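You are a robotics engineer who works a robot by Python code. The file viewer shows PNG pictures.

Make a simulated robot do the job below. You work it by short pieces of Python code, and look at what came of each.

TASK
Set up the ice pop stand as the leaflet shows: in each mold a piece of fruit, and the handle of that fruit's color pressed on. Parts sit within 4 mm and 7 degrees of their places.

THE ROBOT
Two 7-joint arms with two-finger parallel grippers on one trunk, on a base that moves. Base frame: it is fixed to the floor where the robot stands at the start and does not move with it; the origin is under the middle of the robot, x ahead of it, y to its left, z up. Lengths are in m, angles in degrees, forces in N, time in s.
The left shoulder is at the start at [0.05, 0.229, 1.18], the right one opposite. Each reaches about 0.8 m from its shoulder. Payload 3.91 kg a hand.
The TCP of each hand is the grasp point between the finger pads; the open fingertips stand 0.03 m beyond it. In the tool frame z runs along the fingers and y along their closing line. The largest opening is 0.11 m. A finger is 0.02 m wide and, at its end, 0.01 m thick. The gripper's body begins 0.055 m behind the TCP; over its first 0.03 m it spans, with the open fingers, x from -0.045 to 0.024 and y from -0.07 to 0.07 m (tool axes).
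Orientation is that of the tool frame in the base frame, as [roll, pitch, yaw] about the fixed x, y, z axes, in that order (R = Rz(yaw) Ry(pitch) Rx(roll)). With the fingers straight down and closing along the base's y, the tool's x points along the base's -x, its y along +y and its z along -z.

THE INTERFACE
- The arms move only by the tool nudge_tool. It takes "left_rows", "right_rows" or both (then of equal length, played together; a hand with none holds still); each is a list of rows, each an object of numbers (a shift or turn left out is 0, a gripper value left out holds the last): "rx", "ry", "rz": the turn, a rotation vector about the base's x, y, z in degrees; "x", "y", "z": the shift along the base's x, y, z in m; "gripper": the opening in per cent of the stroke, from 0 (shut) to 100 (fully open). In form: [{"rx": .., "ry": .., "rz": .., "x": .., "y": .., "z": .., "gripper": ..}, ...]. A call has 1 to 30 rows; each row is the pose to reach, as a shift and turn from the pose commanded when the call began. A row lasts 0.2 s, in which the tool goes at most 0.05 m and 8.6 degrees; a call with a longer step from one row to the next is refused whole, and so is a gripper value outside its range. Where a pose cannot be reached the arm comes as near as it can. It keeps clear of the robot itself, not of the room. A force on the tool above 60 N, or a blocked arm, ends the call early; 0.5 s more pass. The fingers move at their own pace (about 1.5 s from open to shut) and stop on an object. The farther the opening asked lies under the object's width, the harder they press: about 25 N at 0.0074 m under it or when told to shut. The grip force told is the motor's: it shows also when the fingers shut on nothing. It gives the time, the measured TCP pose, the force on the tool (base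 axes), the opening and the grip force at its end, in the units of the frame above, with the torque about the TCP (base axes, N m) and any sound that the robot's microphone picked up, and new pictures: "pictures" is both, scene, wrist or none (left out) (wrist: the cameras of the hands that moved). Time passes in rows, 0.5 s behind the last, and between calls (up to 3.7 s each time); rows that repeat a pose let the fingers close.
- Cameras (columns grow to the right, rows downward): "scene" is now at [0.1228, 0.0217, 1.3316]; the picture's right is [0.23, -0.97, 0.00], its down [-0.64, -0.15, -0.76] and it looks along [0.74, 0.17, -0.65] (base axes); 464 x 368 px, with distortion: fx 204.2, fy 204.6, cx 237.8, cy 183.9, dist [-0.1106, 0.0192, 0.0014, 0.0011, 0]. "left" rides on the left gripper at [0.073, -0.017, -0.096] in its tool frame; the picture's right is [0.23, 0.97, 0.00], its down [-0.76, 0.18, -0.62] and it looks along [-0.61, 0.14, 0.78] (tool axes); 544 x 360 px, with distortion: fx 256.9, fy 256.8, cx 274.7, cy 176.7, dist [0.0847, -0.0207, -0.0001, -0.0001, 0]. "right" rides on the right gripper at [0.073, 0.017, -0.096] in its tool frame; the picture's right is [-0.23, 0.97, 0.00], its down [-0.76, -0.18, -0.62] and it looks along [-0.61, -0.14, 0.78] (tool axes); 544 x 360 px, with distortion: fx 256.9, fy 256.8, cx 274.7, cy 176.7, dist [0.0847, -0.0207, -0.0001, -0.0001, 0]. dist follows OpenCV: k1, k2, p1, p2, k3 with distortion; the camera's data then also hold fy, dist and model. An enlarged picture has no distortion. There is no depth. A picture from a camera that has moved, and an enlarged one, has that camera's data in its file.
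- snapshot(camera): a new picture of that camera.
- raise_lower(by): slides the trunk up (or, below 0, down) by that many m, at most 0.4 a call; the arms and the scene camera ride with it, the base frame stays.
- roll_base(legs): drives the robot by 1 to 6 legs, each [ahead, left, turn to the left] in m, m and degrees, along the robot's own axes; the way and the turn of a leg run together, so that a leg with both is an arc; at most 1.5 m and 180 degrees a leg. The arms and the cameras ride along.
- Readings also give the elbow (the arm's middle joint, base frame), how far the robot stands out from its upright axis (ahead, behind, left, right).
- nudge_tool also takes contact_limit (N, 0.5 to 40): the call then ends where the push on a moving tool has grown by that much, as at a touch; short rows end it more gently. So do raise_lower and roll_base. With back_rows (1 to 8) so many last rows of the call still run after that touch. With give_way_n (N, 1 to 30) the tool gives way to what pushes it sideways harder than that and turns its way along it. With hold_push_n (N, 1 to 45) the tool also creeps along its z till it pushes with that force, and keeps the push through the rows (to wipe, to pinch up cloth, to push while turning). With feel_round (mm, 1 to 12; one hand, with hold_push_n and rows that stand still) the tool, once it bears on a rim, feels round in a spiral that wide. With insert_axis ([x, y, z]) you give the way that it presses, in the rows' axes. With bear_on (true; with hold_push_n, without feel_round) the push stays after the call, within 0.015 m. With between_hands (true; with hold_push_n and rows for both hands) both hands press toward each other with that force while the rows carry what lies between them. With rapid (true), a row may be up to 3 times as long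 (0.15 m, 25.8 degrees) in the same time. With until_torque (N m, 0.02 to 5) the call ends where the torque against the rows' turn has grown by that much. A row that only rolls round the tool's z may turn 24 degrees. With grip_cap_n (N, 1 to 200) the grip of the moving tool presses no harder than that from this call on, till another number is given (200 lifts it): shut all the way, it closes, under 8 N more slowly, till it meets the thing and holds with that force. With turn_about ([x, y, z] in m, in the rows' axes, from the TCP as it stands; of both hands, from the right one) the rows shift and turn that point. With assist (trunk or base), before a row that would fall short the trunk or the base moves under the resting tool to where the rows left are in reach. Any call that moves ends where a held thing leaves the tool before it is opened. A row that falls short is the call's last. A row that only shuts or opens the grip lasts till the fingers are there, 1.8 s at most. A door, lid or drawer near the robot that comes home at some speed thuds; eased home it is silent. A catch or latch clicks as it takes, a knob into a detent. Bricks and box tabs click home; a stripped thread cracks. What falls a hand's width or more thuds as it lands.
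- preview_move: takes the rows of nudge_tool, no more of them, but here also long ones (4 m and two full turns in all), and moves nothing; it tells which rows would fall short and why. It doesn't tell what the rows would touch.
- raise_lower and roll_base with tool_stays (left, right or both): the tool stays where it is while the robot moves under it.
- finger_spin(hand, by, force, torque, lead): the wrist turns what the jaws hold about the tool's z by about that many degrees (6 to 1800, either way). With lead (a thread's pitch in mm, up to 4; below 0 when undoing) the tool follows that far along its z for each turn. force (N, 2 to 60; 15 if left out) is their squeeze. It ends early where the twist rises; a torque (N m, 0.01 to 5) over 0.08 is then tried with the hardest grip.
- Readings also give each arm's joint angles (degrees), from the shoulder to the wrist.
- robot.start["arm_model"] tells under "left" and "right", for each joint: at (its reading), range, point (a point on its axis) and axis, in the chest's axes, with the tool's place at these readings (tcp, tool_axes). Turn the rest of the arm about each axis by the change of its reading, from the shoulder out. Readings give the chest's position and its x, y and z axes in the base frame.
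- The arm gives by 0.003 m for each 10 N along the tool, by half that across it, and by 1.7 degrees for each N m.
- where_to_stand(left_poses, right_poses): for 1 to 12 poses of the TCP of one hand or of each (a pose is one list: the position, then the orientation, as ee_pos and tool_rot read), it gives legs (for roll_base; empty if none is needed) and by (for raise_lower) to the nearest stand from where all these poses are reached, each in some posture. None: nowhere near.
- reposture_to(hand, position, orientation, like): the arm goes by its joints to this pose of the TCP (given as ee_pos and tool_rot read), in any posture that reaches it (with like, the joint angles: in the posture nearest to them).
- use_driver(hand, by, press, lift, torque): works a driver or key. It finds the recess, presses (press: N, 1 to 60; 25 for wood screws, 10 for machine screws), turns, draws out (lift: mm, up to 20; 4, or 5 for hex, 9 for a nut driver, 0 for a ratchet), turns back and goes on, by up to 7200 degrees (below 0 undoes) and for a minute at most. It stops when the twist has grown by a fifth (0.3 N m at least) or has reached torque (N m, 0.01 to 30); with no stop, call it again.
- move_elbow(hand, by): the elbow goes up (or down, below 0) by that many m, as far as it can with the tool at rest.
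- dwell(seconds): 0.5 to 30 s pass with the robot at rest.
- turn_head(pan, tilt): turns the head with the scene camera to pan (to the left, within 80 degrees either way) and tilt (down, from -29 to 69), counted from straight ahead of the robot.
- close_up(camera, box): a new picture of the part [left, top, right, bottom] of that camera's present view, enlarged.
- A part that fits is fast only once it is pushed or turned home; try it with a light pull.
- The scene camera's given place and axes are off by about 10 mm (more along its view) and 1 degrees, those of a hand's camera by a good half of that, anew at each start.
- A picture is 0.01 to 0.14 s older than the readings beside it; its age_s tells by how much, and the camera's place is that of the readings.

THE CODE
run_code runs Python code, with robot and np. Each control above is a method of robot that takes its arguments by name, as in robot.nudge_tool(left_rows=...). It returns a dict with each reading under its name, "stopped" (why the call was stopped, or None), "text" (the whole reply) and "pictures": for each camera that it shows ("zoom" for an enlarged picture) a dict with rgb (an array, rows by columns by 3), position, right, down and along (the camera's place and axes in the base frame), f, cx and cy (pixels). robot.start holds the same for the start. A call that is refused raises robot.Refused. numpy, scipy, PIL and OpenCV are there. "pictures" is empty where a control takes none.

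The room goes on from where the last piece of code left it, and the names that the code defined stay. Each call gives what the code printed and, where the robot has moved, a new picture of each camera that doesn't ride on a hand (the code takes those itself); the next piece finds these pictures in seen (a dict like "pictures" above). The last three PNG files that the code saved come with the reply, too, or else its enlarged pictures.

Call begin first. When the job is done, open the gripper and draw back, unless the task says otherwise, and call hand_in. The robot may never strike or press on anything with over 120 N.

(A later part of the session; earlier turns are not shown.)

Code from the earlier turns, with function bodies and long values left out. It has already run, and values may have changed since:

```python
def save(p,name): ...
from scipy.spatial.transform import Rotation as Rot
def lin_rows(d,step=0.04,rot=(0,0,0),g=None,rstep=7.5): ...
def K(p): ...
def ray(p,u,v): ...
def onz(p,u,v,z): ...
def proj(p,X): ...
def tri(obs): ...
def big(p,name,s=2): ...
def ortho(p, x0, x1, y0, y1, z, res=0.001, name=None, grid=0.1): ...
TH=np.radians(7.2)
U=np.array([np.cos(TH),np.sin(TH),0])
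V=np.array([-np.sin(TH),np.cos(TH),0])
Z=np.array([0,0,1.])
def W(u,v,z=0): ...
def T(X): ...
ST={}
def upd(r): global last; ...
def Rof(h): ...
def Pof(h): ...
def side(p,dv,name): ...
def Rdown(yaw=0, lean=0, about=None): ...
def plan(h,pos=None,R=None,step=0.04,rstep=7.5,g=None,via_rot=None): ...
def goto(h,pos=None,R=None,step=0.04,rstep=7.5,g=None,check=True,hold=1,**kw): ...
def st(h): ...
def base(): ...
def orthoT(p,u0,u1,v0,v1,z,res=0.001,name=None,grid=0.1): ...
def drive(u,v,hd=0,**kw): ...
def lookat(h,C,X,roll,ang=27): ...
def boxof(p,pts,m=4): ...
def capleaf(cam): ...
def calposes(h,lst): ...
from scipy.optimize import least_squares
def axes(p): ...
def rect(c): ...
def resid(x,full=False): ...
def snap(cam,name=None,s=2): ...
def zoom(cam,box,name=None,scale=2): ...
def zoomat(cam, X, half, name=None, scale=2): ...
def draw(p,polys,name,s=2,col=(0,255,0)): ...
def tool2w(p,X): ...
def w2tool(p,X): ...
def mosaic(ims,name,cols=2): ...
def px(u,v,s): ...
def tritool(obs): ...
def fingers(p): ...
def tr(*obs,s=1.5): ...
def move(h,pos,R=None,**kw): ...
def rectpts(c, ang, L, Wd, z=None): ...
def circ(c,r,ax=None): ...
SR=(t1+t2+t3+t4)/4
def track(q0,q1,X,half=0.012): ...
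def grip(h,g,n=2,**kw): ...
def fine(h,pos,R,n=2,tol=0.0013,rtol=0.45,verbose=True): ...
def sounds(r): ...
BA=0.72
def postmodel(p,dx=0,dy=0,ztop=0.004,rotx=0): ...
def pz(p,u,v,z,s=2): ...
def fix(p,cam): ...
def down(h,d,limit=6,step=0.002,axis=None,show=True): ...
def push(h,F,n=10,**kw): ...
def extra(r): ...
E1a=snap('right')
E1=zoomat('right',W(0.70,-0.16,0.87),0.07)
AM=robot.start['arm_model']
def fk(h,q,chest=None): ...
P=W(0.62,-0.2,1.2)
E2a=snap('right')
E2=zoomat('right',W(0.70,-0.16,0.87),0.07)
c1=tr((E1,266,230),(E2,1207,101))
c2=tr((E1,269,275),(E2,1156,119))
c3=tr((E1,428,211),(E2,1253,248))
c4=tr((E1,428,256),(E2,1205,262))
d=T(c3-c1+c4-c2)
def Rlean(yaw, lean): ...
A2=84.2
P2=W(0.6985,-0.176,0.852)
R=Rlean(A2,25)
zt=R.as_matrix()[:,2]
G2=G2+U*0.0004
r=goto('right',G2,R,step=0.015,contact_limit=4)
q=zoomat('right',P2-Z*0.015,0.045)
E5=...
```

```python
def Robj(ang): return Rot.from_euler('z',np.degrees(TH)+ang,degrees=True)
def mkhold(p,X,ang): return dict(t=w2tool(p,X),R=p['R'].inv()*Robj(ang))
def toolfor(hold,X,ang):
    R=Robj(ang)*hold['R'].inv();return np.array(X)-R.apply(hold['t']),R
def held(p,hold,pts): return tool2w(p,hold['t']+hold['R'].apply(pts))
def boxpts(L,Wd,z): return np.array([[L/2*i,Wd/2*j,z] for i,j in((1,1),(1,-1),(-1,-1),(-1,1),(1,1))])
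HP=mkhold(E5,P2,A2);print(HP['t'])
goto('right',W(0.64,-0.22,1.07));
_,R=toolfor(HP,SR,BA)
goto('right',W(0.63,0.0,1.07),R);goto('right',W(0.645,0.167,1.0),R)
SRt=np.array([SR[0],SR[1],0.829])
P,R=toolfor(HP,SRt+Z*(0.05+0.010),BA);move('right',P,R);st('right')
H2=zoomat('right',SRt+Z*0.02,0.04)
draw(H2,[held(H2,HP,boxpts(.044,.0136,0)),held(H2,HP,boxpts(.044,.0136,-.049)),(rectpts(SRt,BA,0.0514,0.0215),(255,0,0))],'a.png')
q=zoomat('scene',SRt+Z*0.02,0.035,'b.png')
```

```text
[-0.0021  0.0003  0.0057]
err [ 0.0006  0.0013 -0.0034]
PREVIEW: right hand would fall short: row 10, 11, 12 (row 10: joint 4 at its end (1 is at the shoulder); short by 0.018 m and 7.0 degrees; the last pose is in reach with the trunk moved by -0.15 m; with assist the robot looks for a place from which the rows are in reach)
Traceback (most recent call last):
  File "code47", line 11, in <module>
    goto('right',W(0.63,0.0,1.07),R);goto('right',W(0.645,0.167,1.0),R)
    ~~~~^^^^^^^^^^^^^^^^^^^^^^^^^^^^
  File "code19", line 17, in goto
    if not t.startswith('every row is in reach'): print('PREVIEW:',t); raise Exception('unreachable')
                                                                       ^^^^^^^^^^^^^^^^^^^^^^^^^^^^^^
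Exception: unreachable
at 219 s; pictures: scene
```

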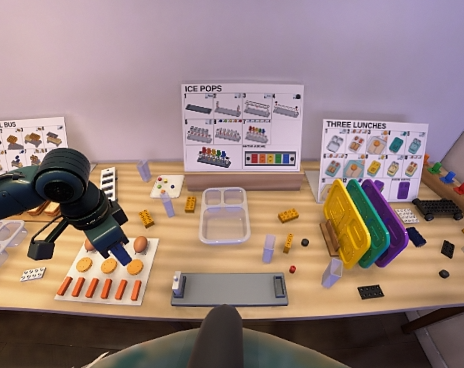

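```python
drive(0.24,0.28)
_,R=toolfor(HP,SR,BA)
goto('right',W(0.63,0.0,1.07),R);goto('right',W(0.645,0.167,1.0),R)
SRt=np.array([SR[0],SR[1],0.829])
P,R=toolfor(HP,SRt+Z*(0.05+0.010),BA);move('right',P,R);st('right')
H2=zoomat('right',SRt+Z*0.02,0.04)
draw(H2,[held(H2,HP,boxpts(.044,.0136,0)),held(H2,HP,boxpts(.044,.0136,-.049)),(rectpts(SRt,BA,0.0514,0.0215),(255,0,0))],'a.png')
q=zoomat('scene',SRt+Z*0.02,0.035,'b.png')
```

```text
base uv [0.2402 0.2777] hd -0.1 chest z 1.2208 out [0.38, 0.295, 0.567, 0.636]
PREVIEW: right hand would fall short: row 5 (row 5: joint 1, 2 at its end (1 is at the shoulder); short by 0.004 m and 0.0 degrees; another posture of the arm reaches the last pose; with assist the robot looks for a place from which the rows are in reach)
Traceback (most recent call last):
  File "code48", line 4, in <module>
    goto('right',W(0.63,0.0,1.07),R);goto('right',W(0.645,0.167,1.0),R)
                                     ~~~~^^^^^^^^^^^^^^^^^^^^^^^^^^^^^^
  File "code19", line 17, in goto
    if not t.startswith('every row is in reach'): print('PREVIEW:',t); raise Exception('unreachable')
                                                                       ^^^^^^^^^^^^^^^^^^^^^^^^^^^^^^
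Exception: unreachable
at 223 s; pictures: scene
```

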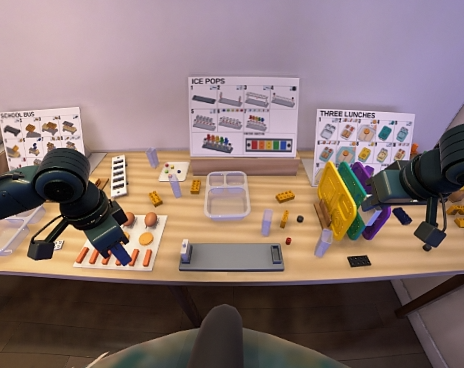

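```python
st('right');st('left')
RNG={h:np.array(AM[h]['range']) for h in AM}
def chestof(u=None,v=None,z=None,hd=0):
    if u is None: c=np.array(ST['chest position']);A=np.array(ST['chest axes']).T
    else: c=W(u,v,z);A=Robj(hd).as_matrix()
    return c,A
def iks(h,P,R,chest=None,n=30,seed=0,q0=None):
    rs=np.random.RandomState(seed);out=[];lo,hi=RNG[h][:,0]+2,RNG[h][:,1]-2
    def f(q):
        p,M,_=fk(h,q,chest);return np.r_[(p-P)*1000,Rot.from_matrix(M@R.as_matrix().T).as_rotvec(degrees=True)*3]
    for i in range(n):
        s=least_squares(f,rs.uniform(lo,hi) if q0 is None else np.clip(np.array(q0)+rs.randn(7)*10*(i>0),lo+.1,hi-.1),bounds=(lo,hi),max_nfev=60)
        if s.cost<0.5: out.append((s.x,T(fk(h,s.x,chest)[2][3])))
    return out
P,R=toolfor(HP,W(0.658,0.1676,0.89),BA)
for q,e in iks('right',P,R,n=14): print(q.round(0),e.round(2))
```

```text
right uvz [0.632  0.0001 1.0709] z [ 0.421  0.012 -0.907] y [-0.021  1.     0.003] F [ 0.1 -0.2 -1. ] gap 0.0132 gf 25.7 q [-16.3, 146.8, 1.7, 135.4, 88.0, -24.8, 69.1] elb [ 0.383 -0.118  1.464]
left uvz [0.5669 0.5208 1.0003] z [ 0.001  0.004 -1.   ] y [0.641 0.767 0.003] F [ 0.6  0.2 -0.6] gap 0.0352 gf 0.1 q [64.7, 65.5, -68.9, 133.4, 81.0, -95.7, 25.8] elb [0.427 0.782 1.165]
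[  80.   36. -111.  119.   42.  -72.   96.] [ 0.55 -0.12  1.17]
[  79.   37. -109.  120. -138.   72.  -85.] [ 0.54 -0.12  1.16]
[ 46.  37. -72. 119.  30. -89.  73.] [ 0.48 -0.12  1.04]
[  50.   38.  -77.  120. -148.   87. -104.] [ 0.49 -0.12  1.06]
[  1. -11. -16. 119. -16. -98.   7.] [0.32 0.12 0.92]
[  25.   27.  -49.  119. -162.   97. -126.] [ 0.42 -0.08  0.97]
[  13.   15.  -34.  119.    6. -101.   37.] [ 0.37 -0.02  0.93]
[  69.   39.  -98.  120. -141.   78.  -92.] [ 0.53 -0.13  1.12]
at 223 s; pictures: none, as the robot has not moved
```

```python
goto('right',W(0.62,-0.05,1.08))
r=upd(robot.move_elbow(hand='right',by=-0.3));print(extra(r));st('right')
```

```text
['right hand out of reach, approached as far as the arm can: row 1']
right uvz [ 0.6199 -0.0521  1.0805] z [ 0.421  0.012 -0.907] y [-0.021  1.     0.003] F [0.1 0.4 1.1] gap 0.0132 gf 24.9 q [-33.0, 93.1, 39.4, 134.5, 78.4, -75.0, 47.1] elb [ 0.318 -0.258  1.236]
at 227 s; pictures: scene
```

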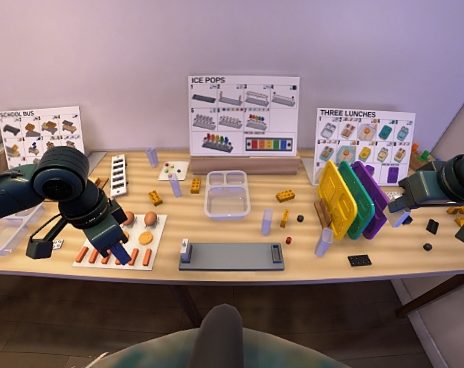

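```python
def repost(h,P,R,like):
    r=upd(robot.reposture_to(hand=h,position=np.array(P).tolist(),orientation=R.as_euler('xyz',degrees=True).tolist(),like=[float(x) for x in like]));print(extra(r));st(h);return r
_,R=toolfor(HP,SR,BA)
sol=iks('right',W(0.62,-0.05,1.1),R,n=4,q0=[70,75,-65,134,70,-75,47])
for q,e in sol: print(q.round(0),e.round(2))
repost('right',W(0.62,-0.05,1.1),R,[70,75,-65,134,70,-75,47])
goto('right',W(0.645,0.167,1.0),R);st('right')
SRt=np.array([SR[0],SR[1],0.829])
P,R=toolfor(HP,SRt+Z*(0.05+0.010),BA);move('right',P,R);st('right')
H2=zoomat('right',SRt+Z*0.02,0.04)
draw(H2,[held(H2,HP,boxpts(.044,.0136,0)),held(H2,HP,boxpts(.044,.0136,-.049)),(rectpts(SRt,BA,0.0514,0.0215),(255,0,0))],'a.png')
q=zoomat('scene',SRt+Z*0.02,0.035,'b.png')
```

```text
[ 70.  87. -58. 134.  80. -82.  46.] [ 0.32 -0.26  1.22]
[ 65.  87. -53. 134.  80. -82.  46.] [ 0.33 -0.26  1.22]
[ 68.  87. -55. 134.  80. -82.  46.] [ 0.33 -0.26  1.22]
[]
right uvz [ 0.6195 -0.0507  1.098 ] z [ 0.422  0.012 -0.906] y [-0.018  1.     0.005] F [-1.8  0.1 -1. ] gap 0.0132 gf 24.7 q [-67.8, 93.1, 81.2, 133.5, 82.4, -81.2, 46.2] elb [ 0.322 -0.256  1.22 ]
err [0.001  0.0012 0.0039]
right uvz [0.646  0.1682 1.0039] z [ 0.426  0.014 -0.905] y [-0.019  1.     0.006] F [ 1.   0.5 -0.1] gap 0.0132 gf 25.3 q [-66.2, 147.1, 57.4, 128.6, 66.6, -64.6, 100.4] elb [ 0.538 -0.101  1.311]
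PREVIEW: right hand would fall short: row 1, 2, 3 (row 1: joint 1, 2 at its end (1 is at the shoulder); short by 0.037 m and 0.0 degrees; another posture of the arm reaches the last pose; with assist the robot looks for a place from which the rows are in reach)
Traceback (most recent call last):
  File "code51", line 10, in <module>
    P,R=toolfor(HP,SRt+Z*(0.05+0.010),BA);move('right',P,R);st('right')
                                          ~~~~^^^^^^^^^^^^^
  File "code29", line 13, in move
    goto(h,pos,R,**kw);fine(h,pos,R,verbose=v)
    ~~~~^^^^^^^^^^^^^^
  File "code19", line 17, in goto
    if not t.startswith('every row is in reach'): print('PREVIEW:',t); raise Exception('unreachable')
                                                                       ^^^^^^^^^^^^^^^^^^^^^^^^^^^^^^
Exception: unreachable
at 233 s; pictures: scene
```

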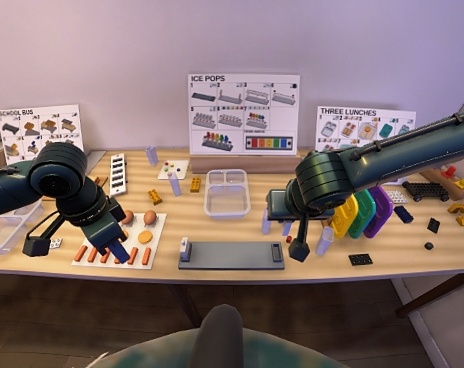

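```python
goto('right',W(0.645,0.167,1.12),R);st('right')
sol=iks('right',W(0.65,0.167,1.12),R,n=3,q0=[85,40,-100,125,55,-70,95])
for q,e in sol: print(q.round(0),e.round(2))
repost('right',W(0.65,0.167,1.12),R,sol[0][0])
```

```text
err [-0.002  -0.0023  0.0012]
right uvz [0.643  0.1647 1.1212] z [ 0.424  0.014 -0.906] y [-0.019  1.     0.006] F [-0.3  0.1 -0.3] gap 0.0132 gf 25.1 q [-52.0, 142.4, 67.8, 127.4, 89.6, -71.8, 86.9] elb [ 0.496 -0.123  1.361]
[105.  40. -88. 126.  81. -90.  85.] [ 0.53 -0.13  1.27]
[115.  40. -99. 126.  84. -82.  86.] [ 0.52 -0.13  1.31]
[100.  40. -83. 126.  79. -93.  84.] [ 0.54 -0.13  1.26]
Traceback (most recent call last):
  File "code52", line 5, in <module>
    repost('right',W(0.65,0.167,1.12),R,sol[0][0])
    ~~~~~~^^^^^^^^^^^^^^^^^^^^^^^^^^^^^^^^^^^^^^^^
  File "code51", line 3, in repost
    r=upd(robot.reposture_to(hand=h,position=np.array(P).tolist(),orientation=R.as_euler('xyz',degrees=True).tolist(),like=[float(x) for x in like]));print(extra(r));st(h);return r
          ~~~~~~~~~~~~~~~~~~^^^^^^^^^^^^^^^^^^^^^^^^^^^^^^^^^^^^^^^^^^^^^^^^^^^^^^^^^^^^^^^^^^^^^^^^^^^^^^^^^^^^^^^^^^^^^^^^^^^^^^^^^^^^^^^^^^^^^^^^
Refused: it found no way there; nothing moved
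at 234 s; pictures: scene
```

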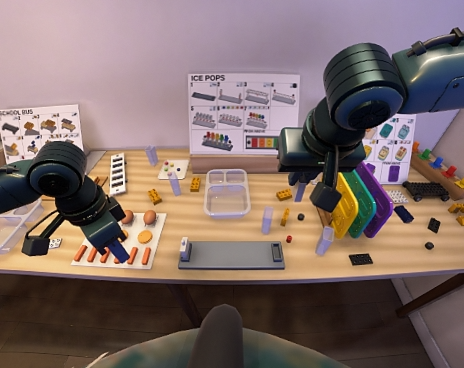

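```python
goto('right',W(0.61,-0.06,1.13),R);st('right')
Pt=W(0.67,0.03,1.13)
sol=iks('right',Pt,R,n=3,q0=[80,65,-62,130,78,-88,62])
for q,e in sol: print(q.round(0),e.round(2))
q0=np.array(ST['right_joint angles']);q1=sol[0][0]
for a in np.linspace(0,1,7): print(T(fk('right',q0+a*(q1-q0))[0]))
```

```text
err [ 0.0002 -0.0002 -0.0031]
right uvz [ 0.6102 -0.0602  1.1269] z [ 0.427  0.011 -0.904] y [-0.022  1.     0.002] F [ 0.  -0.4 -0.3] gap 0.0132 gf 24.9 q [-37.5, 91.7, 57.7, 132.8, 87.6, -85.3, 43.2] elb [ 0.313 -0.258  1.224]
[ 85.  64. -65. 126.  79. -95.  58.] [ 0.44 -0.22  1.21]
[ 79.  62. -58. 126.  77. -98.  57.] [ 0.45 -0.21  1.19]
[ 0.6109 -0.0598  1.1286]
[ 0.61   -0.0767  1.1207]
[ 0.6157 -0.0739  1.1105]
[ 0.6281 -0.0537  1.104 ]
[ 0.6436 -0.0229  1.1053]
[0.6581 0.0087 1.1144]
[0.67   0.03   1.1299]
at 236 s; pictures: scene
```

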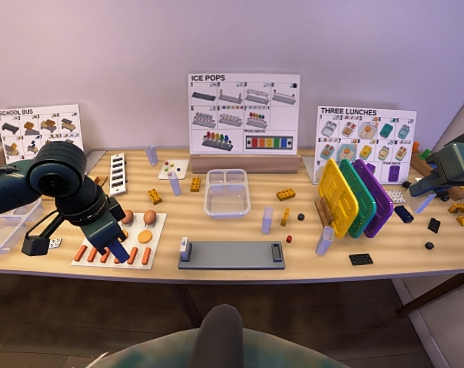

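```python
repost('right',Pt,R,q1)
if ST['right_joint angles'][0]>30:
    goto('right',W(0.645,0.167,1.05),R);st('right')
    P,R=toolfor(HP,SRt+Z*(0.05+0.010),BA);move('right',P,R);st('right')
    H2=zoomat('right',SRt+Z*0.02,0.04)
    draw(H2,[held(H2,HP,boxpts(.044,.0136,0)),held(H2,HP,boxpts(.044,.0136,-.049)),(rectpts(SRt,BA,0.0514,0.0215),(255,0,0))],'a.png')
    q=zoomat('scene',SRt+Z*0.02,0.035,'b.png')
```

```text
Traceback (most recent call last):
  File "code54", line 2, in <module>
    repost('right',Pt,R,q1)
    ~~~~~~^^^^^^^^^^^^^^^^^
  File "code51", line 3, in repost
    r=upd(robot.reposture_to(hand=h,position=np.array(P).tolist(),orientation=R.as_euler('xyz',degrees=True).tolist(),like=[float(x) for x in like]));print(extra(r));st(h);return r
          ~~~~~~~~~~~~~~~~~~^^^^^^^^^^^^^^^^^^^^^^^^^^^^^^^^^^^^^^^^^^^^^^^^^^^^^^^^^^^^^^^^^^^^^^^^^^^^^^^^^^^^^^^^^^^^^^^^^^^^^^^^^^^^^^^^^^^^^^^^
Refused: it found no way there; nothing moved
at 236 s; pictures: scene
```

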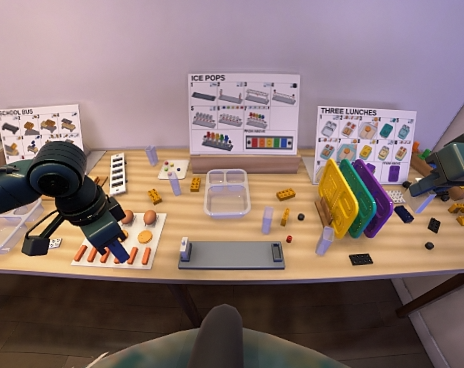

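```python
goto('right',W(0.56,-0.2,1.13),R);st('right')
dz=ST['chest position'][2]-ST['right_elbow'][2];print(dz)
if abs(dz)>0.01:
    r=upd(robot.move_elbow(hand='right',by=float(dz)));print(extra(r));st('right')
```

```text
err [0.0039 0.004  0.0019]
right uvz [ 0.5639 -0.196   1.1319] z [ 0.427  0.011 -0.904] y [-0.022  1.     0.002] F [ 0.6 -0.2  0.2] gap 0.0132 gf 24.9 q [-37.7, 69.7, 70.2, 122.3, 86.0, -99.5, 12.2] elb [ 0.241 -0.247  1.132]
0.07800000000000007
['right hand out of reach, approached as far as the arm can: row 1']
right uvz [ 0.5639 -0.196   1.1316] z [ 0.427  0.011 -0.904] y [-0.022  1.     0.002] F [ 0.7 -0.1 -0.5] gap 0.0132 gf 25.2 q [-58.5, 71.0, 85.2, 122.4, 89.5, -91.9, 12.4] elb [ 0.222 -0.248  1.167]
at 239 s; pictures: scene
```

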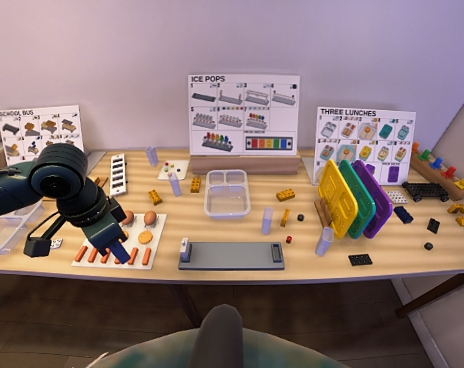

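```python
r=upd(robot.move_elbow(hand='right',by=-0.14));print(extra(r));st('right')
goto('right',W(0.62,-0.05,1.1),R);st('right')
```

```text
['right hand out of reach, approached as far as the arm can: row 1']
right uvz [ 0.5641 -0.1959  1.132 ] z [ 0.427  0.01  -0.904] y [-0.02   1.     0.002] F [ 0.3 -0.2 -0.3] gap 0.0132 gf 25.6 q [-7.2, 62.5, 50.4, 122.3, 77.8, -113.9, 10.0] elb [ 0.287 -0.228  1.082]
err [-0.0027 -0.0016 -0.0024]
right uvz [ 0.6173 -0.0516  1.0976] z [ 0.424  0.013 -0.906] y [-0.017  1.     0.006] F [0.1 0.5 0. ] gap 0.0132 gf 25.3 q [-13.7, 95.5, 25.2, 133.7, 84.2, -76.4, 46.4] elb [ 0.316 -0.256  1.244]
at 242 s; pictures: scene
```

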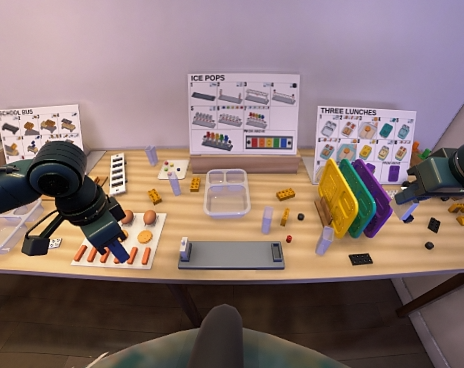

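```python
goto('right',W(0.57,-0.13,1.06),R);st('right')
def elbow(h,z):
    dz=z-ST[h+'_elbow'][2]
    if abs(dz)>0.015: r=upd(robot.move_elbow(hand=h,by=float(dz)))
    st(h)
elbow('right',1.07)
for (u,v) in[(0.585,-0.09),(0.60,-0.05),(0.615,-0.01),(0.63,0.04)]:
    if ST['right_joint angles'][1]>88: break
    goto('right',W(u,v,1.05),R);st('right');elbow('right',1.08)
```

```text
err [0.0013 0.0002 0.0028]
right uvz [ 0.5713 -0.1298  1.0628] z [ 0.424  0.024 -0.905] y [-0.029  1.     0.013] F [ 0.8 -0.4  0.1] gap 0.0132 gf 25.4 q [-19.8, 59.8, 43.3, 133.9, 72.2, -99.9, 19.9] elb [ 0.253 -0.223  1.073]
right uvz [ 0.5713 -0.1298  1.0628] z [ 0.424  0.024 -0.905] y [-0.029  1.     0.013] F [ 0.8 -0.4  0.1] gap 0.0132 gf 25.4 q [-19.8, 59.8, 43.3, 133.9, 72.2, -99.9, 19.9] elb [ 0.253 -0.223  1.073]
right uvz [ 0.5848 -0.0915  1.0494] z [ 0.424  0.012 -0.906] y [-0.021  1.     0.003] F [-0.3  0.4 -0.5] gap 0.0132 gf 24.7 q [-16.5, 65.8, 31.2, 137.2, 69.1, -94.2, 30.8] elb [ 0.269 -0.235  1.096]
right uvz [ 0.5849 -0.0916  1.0498] z [ 0.424  0.012 -0.906] y [-0.021  1.     0.003] F [ 0.2  0.5 -1. ] gap 0.0132 gf 25.2 q [-14.4, 64.9, 30.5, 137.2, 69.0, -95.9, 30.4] elb [ 0.274 -0.233  1.084]
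right uvz [ 0.6018 -0.0503  1.0492] z [ 0.424  0.012 -0.906] y [-0.018  1.     0.005] F [-0.6  0.2 -0.5] gap 0.0132 gf 25.1 q [0.4, 76.9, 7.5, 138.5, 69.4, -87.0, 44.2] elb [ 0.31  -0.25   1.143]
right uvz [ 0.6022 -0.0504  1.0495] z [ 0.424  0.012 -0.906] y [-0.018  1.     0.005] F [-0.1 -0.3 -0.4] gap 0.0132 gf 25.2 q [6.1, 64.8, 7.9, 138.4, 65.3, -99.1, 39.4] elb [ 0.322 -0.228  1.083]
err [-0.0032  0.0023 -0.0015]
right uvz [ 0.6118 -0.0077  1.0485] z [ 0.424  0.01  -0.906] y [-0.017  1.     0.003] F [ 1.4  0.1 -0.3] gap 0.0132 gf 25.1 q [23.7, 62.4, -12.5, 139.1, 61.9, -101.6, 47.9] elb [ 0.367 -0.222  1.085]
right uvz [ 0.6118 -0.0077  1.0485] z [ 0.424  0.01  -0.906] y [-0.017  1.     0.003] F [ 1.4  0.1 -0.3] gap 0.0132 gf 25.1 q [23.7, 62.4, -12.5, 139.1, 61.9, -101.6, 47.9] elb [ 0.367 -0.222  1.085]
right uvz [0.6308 0.0379 1.0499] z [ 0.424  0.012 -0.906] y [-0.018  1.     0.005] F [ 0.2 -0.1  0.1] gap 0.0132 gf 25.3 q [42.3, 56.8, -33.2, 136.8, 59.6, -104.0, 56.5] elb [ 0.42  -0.198  1.09 ]
right uvz [0.6308 0.0379 1.0499] z [ 0.424  0.012 -0.906] y [-0.018  1.     0.005] F [ 0.2 -0.1  0.1] gap 0.0132 gf 25.3 q [42.3, 56.8, -33.2, 136.8, 59.6, -104.0, 56.5] elb [ 0.42  -0.198  1.09 ]
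at 248 s; pictures: scene
```

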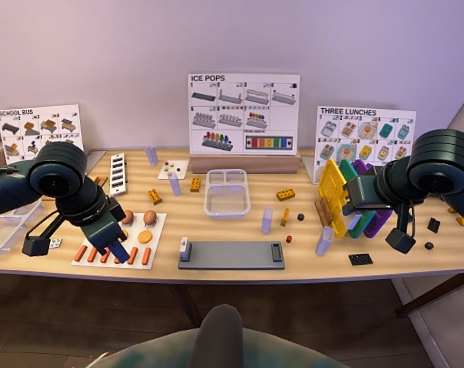

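```python
goto('right',W(0.645,0.167,1.0),R);st('right')
P,R=toolfor(HP,SRt+Z*(0.05+0.010),BA);move('right',P,R);st('right')
H2=zoomat('right',SRt+Z*0.02,0.04)
draw(H2,[held(H2,HP,boxpts(.044,.0136,0)),held(H2,HP,boxpts(.044,.0136,-.049)),(rectpts(SRt,BA,0.0514,0.0215),(255,0,0))],'a.png')
q=zoomat('scene',SRt+Z*0.02,0.035,'b.png')
```

```text
err [-0.0028  0.003   0.    ]
right uvz [0.6422 0.17   1.    ] z [ 0.424  0.012 -0.906] y [-0.018  1.     0.005] F [ 0.  -0.5 -0.5] gap 0.0132 gf 25.2 q [57.6, 35.7, -64.9, 129.0, 46.2, -104.5, 75.6] elb [ 0.512 -0.115  1.078]
right uvz [0.6546 0.1673 0.8923] z [ 0.426  0.011 -0.905] y [-0.019  1.     0.003] F [-0.8 -0.1  0.1] gap 0.0132 gf 24.9 q [47.7, 37.3, -73.4, 119.9, 32.0, -89.1, 73.4] elb [ 0.484 -0.122  1.043]
at 252 s; pictures: scene, a.png, b.png
```

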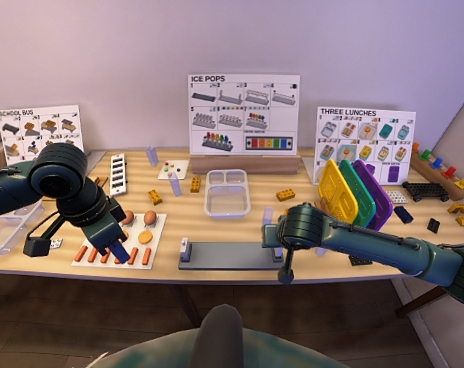

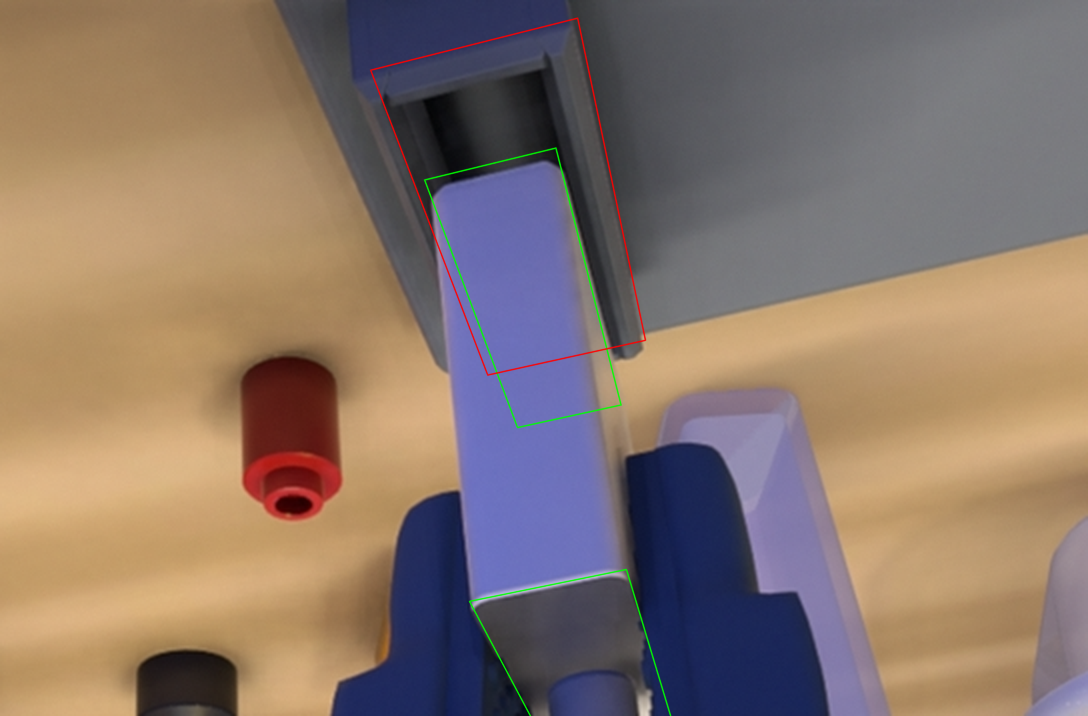

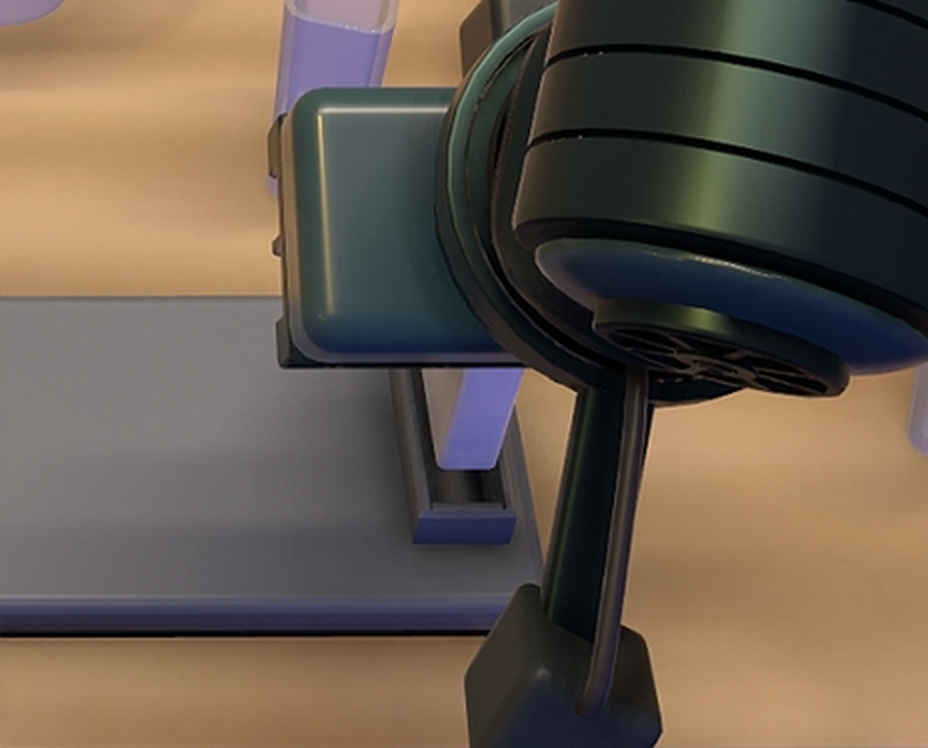

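```python
bot=held(H2,HP,[[0,0,-0.048]])[0];print(T(bot))
a,b=pz(H2,386,80,0.830),pz(H2,550,40,0.830);print(T(a),T(b))
tg=W(0.6585,T((a+b)/2)[1]+0.0003,0.8335)
def shift(h,d,rot=None,step=0.01,**kw):
    rows=lin_rows(d,step,(0,0,0) if rot is None else rot);r=upd(robot.nudge_tool(**{h+'_rows':rows+[rows[-1]]},**kw))
    if r['stopped']: print('STOPPED',r['stopped'])
    return r
shift('right',tg-bot);st('right')
H2=zoomat('right',SRt+Z*0.005-U*0.005,0.028)
draw(H2,[held(H2,HP,boxpts(.044,.0136,-.048)),(rectpts(SRt,BA,0.0514,0.0215),(255,0,0))],'a.png');print(T(held(H2,HP,[[0,0,-0.048]])[0]))
q=zoomat('scene',SRt+Z*0.01,0.03,'b.png')
```

```text
[0.6597 0.167  0.841 ]
[0.6335 0.1578 0.83  ] [0.6334 0.1749 0.83  ]
right uvz [0.6529 0.1685 0.8862] z [ 0.426  0.011 -0.905] y [-0.019  1.     0.003] F [-1.2 -0.  -0.3] gap 0.0132 gf 25.1 q [47.0, 37.2, -73.9, 119.5, 31.1, -88.5, 73.6] elb [ 0.482 -0.121  1.04 ]
[0.6568 0.1689 0.834 ]
at 253 s; pictures: scene, a.png, b.png
```

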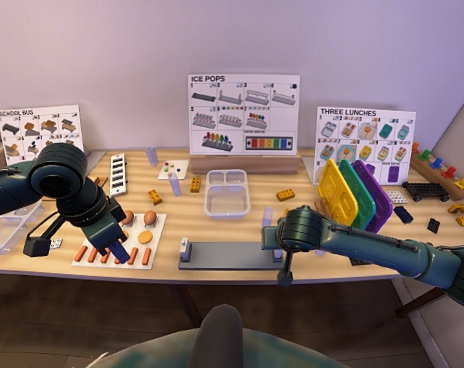

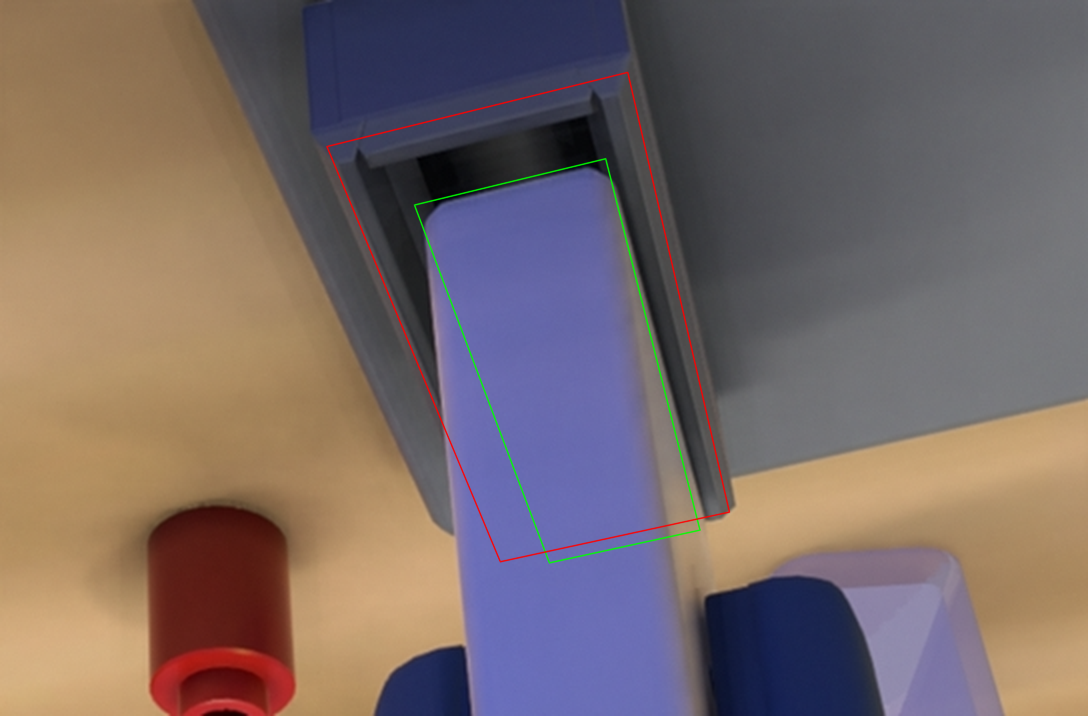

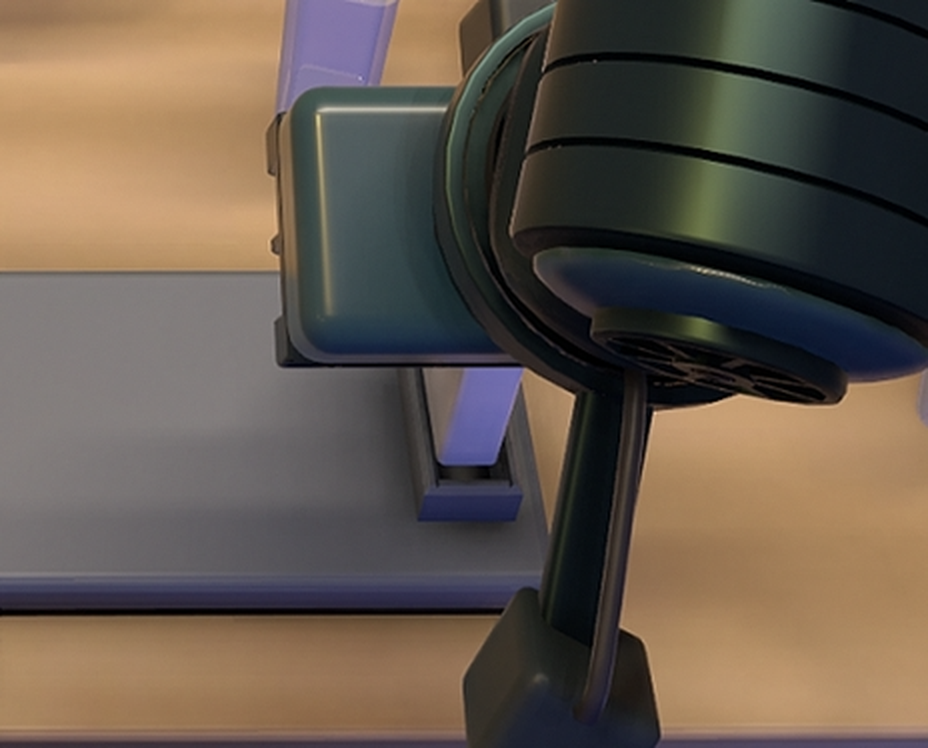

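```python
shift('right',W(0.001,-0.0018,-0.001))
H2=zoomat('right',SRt+Z*0.005-U*0.005,0.028)
draw(H2,[held(H2,HP,boxpts(.044,.0136,-.048)),(rectpts(SRt,BA,0.0514,0.0215),(255,0,0))],'a.png');print(T(held(H2,HP,[[0,0,-0.048]])[0]))
r=down('right',0.02,7)
H2=zoomat('right',SRt+Z*0.005-U*0.005,0.028)
draw(H2,[held(H2,HP,boxpts(.044,.0136,-.048)),(rectpts(SRt,BA,0.0514,0.0215),(255,0,0))],'b.png');print(T(held(H2,HP,[[0,0,-0.048]])[0]))
```

```text
[0.6593 0.166  0.8343]
down: stopped in row 5 (right hand): the force on the tool changed by as much as was asked; the commanded pose now lies on the row's line, as far along as the tool got [0.6542 0.1637 0.8824] F [-3.  -0.2  1.8] M [0.03 0.09 0.01] []
[0.6583 0.1655 0.83  ]
at 255 s; pictures: scene, a.png, b.png
```

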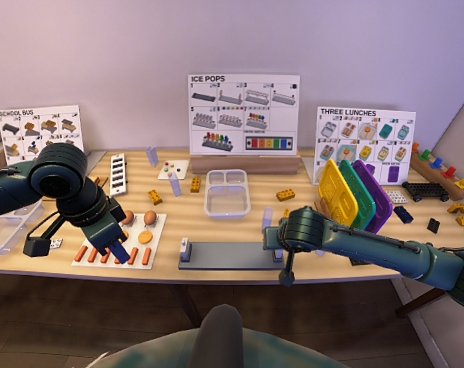

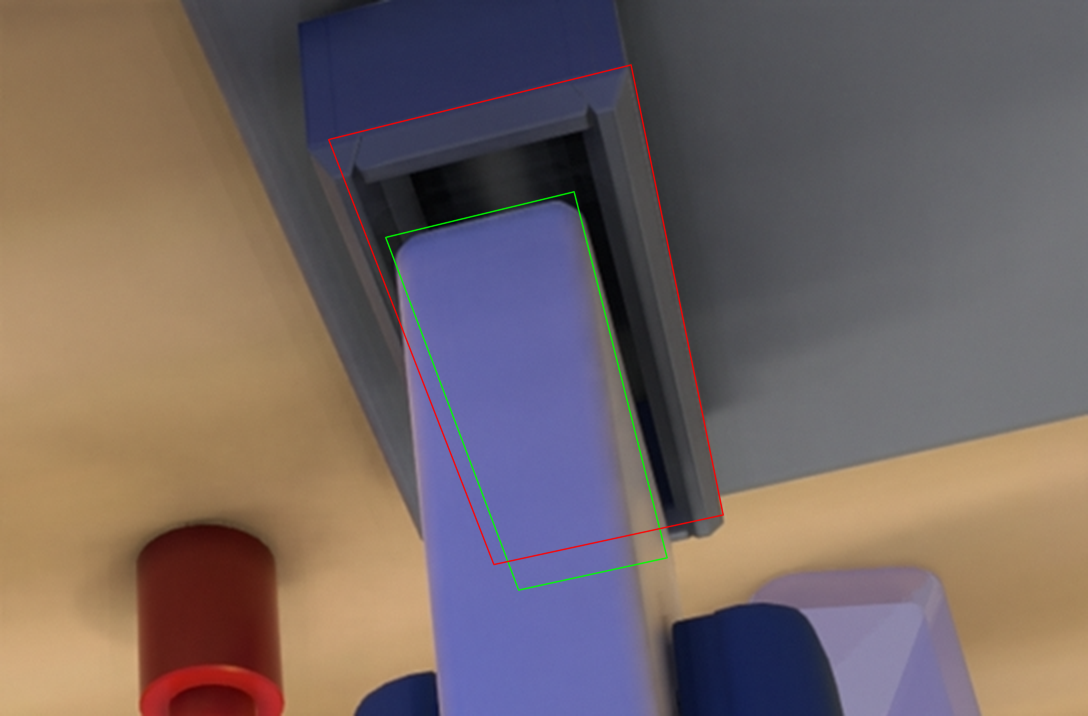

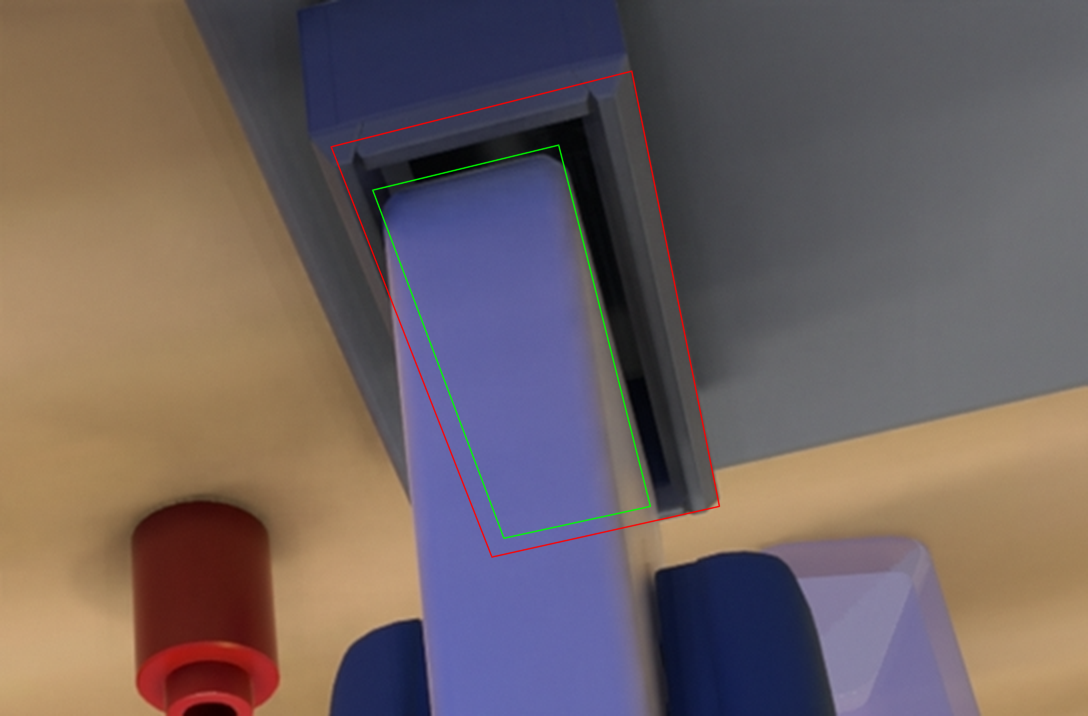

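```python
shift('right',W(-0.001,0.0012,0.0))
r=down('right',0.016,9)
try:
    r=push('right',18,12,insert_axis=[0,0,-1])
except robot.Refused as e: print('refused',e)
H2=zoomat('right',SRt+Z*0.012-U*0.005,0.035)
draw(H2,[held(H2,HP,boxpts(.044,.0136,0)),(rectpts(SRt,BA,0.0514,0.0215),(255,0,0))],'b.png');print(T(held(H2,HP,[[0,0,0]])[0]))
```

```text
down: stopped in row 4 (right hand): the force on the tool changed by as much as was asked; the commanded pose now lies on the row's line, as far along as the tool got [0.654  0.164  0.8824] F [-0.5  0.1  1.4] M [-0.03  0.    0.02] []
push: None [0.653  0.1659 0.8696] F [-2.5 -0.1 17. ] M [-0.03  0.21 -0.01] gap 0.0132
    []
[0.6574 0.168  0.8654]
at 259 s; pictures: scene, b.png
```

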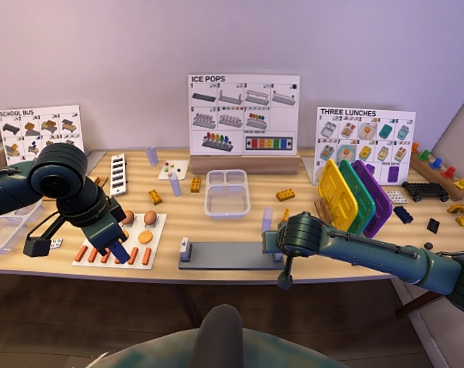

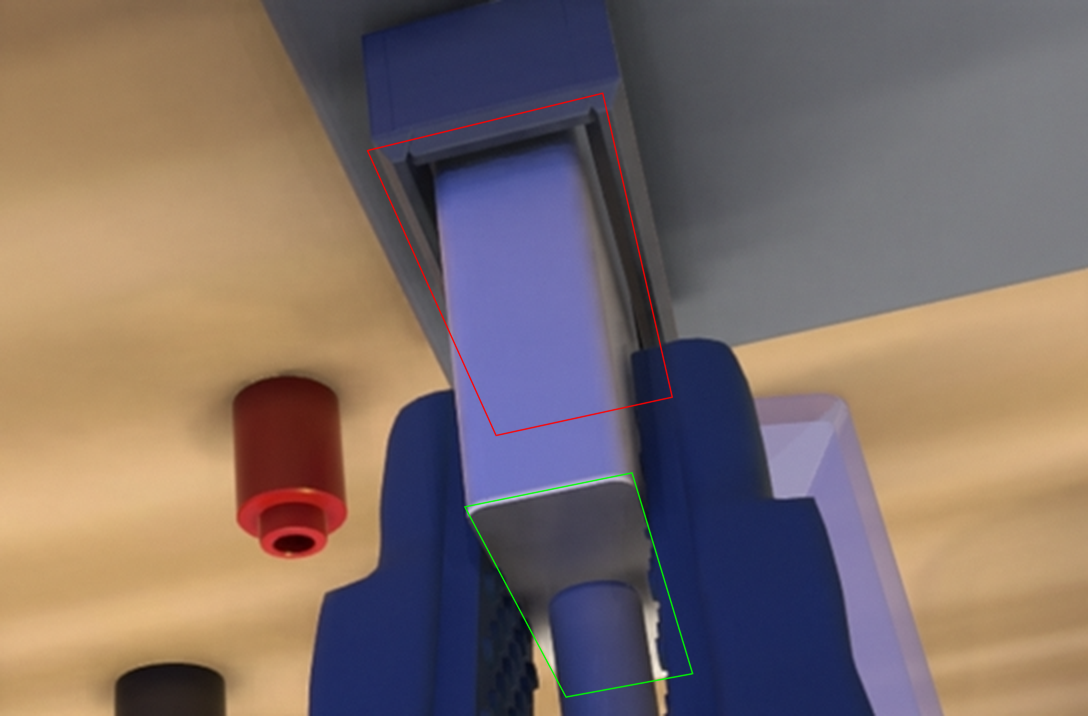

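```python
r=push('right',28,6,insert_axis=[0,0,-1])
def Fm(h,n=3):
    r=upd(robot.nudge_tool(**{h+'_rows':[dict(x=0.0)]*n}));return np.array(ST[h+'_ft_force'])
def ease(h,tol=1.5,n=3):
    for i in range(n):
        F=Fm(h);print(' ease F',T(F).round(1),T(Pof(h)))
        if np.linalg.norm(F)<tol: return
        R=Rof(h);Ft=R.inv().apply(F);d=R.apply(Ft*np.array([0.00015,0.00015,0.0003]))*0.9
        shift(h,d)
ease('right')
for k in range(3):
    shift('right',Z*0.001);print(T(Fm('right')).round(1),T(Pof('right')))
H2=zoomat('right',SRt+Z*0.012-U*0.005,0.035)
draw(H2,[held(H2,HP,boxpts(.044,.0136,0)),(rectpts(SRt,BA,0.0514,0.0215),(255,0,0))],'b.png');print(T(held(H2,HP,[[0,0,0]])[0]))
```

```text
push: None [0.653  0.166  0.8693] F [-3.8 -1.4 26.2] M [-0.06  0.24 -0.02] gap 0.0132
    []
 ease F [-2.7 -1.6 26.9] [0.6531 0.1661 0.8693]
 ease F [ 1.7  2.8 13.3] [0.6528 0.1658 0.8695]
 ease F [4.5 1.6 9.1] [0.6521 0.1654 0.8701]
[2.3 3.1 1.3] [0.652  0.1653 0.8702]
[0.3 2.1 0.8] [0.6522 0.1653 0.8703]
[ 0.9  2.9 -1. ] [0.6522 0.1653 0.8706]
[0.6566 0.1654 0.8664]
at 268 s; pictures: scene, b.png
```

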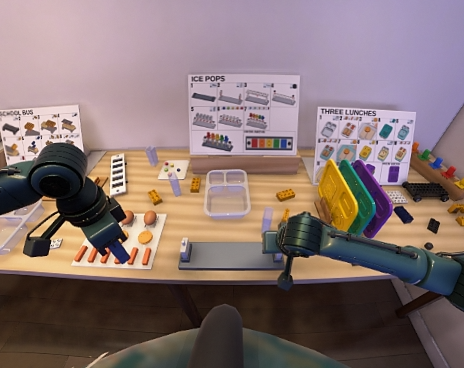

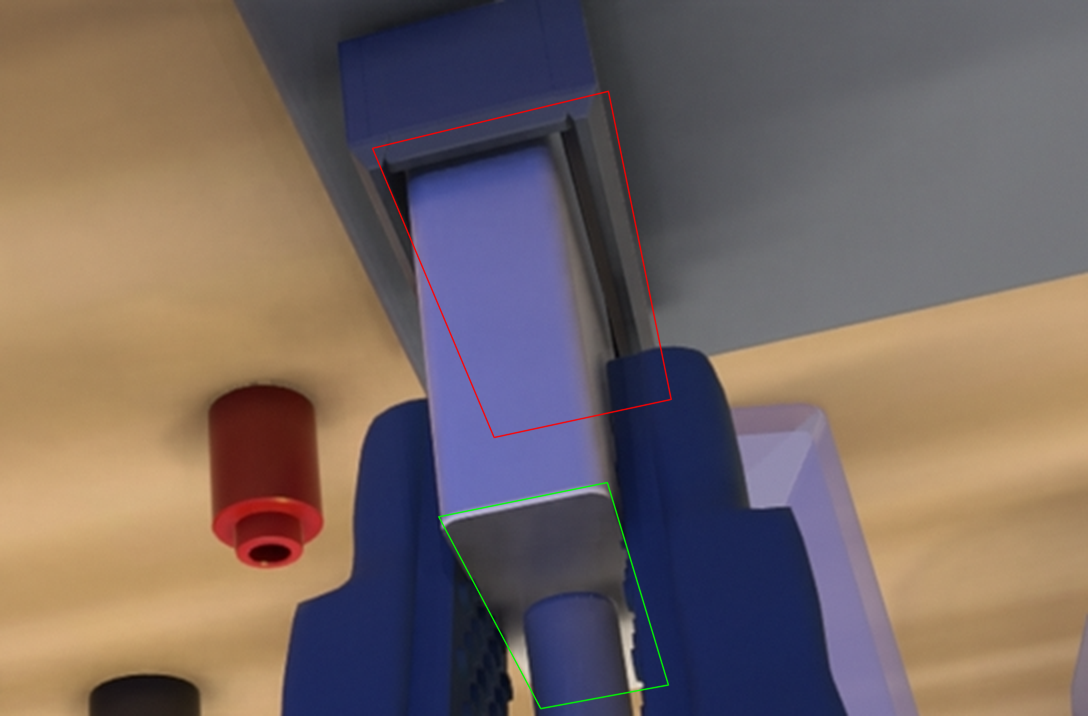

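```python
qa=zoomat('scene',SRt-Z*0.01,0.03)
for k in range(3):
    shift('right',Z*0.001);print(T(Fm('right')).round(1),T(Pof('right')))
H3=zoomat('right',SRt+Z*0.012-U*0.005,0.035)
qb=zoomat('scene',SRt-Z*0.01,0.03)
mosaic([draw(q,[],None,1.5) for q in(H2,H3,qa,qb)],'a.png')
```

```text
[ 0.1  1.9 -1. ] [0.6506 0.1648 0.8724]
[ 0.2  2.7 -1.6] [0.6513 0.1654 0.8731]
[-0.2  1.2  0.8] [0.6518 0.1646 0.8746]
at 272 s; pictures: scene, a.png
```

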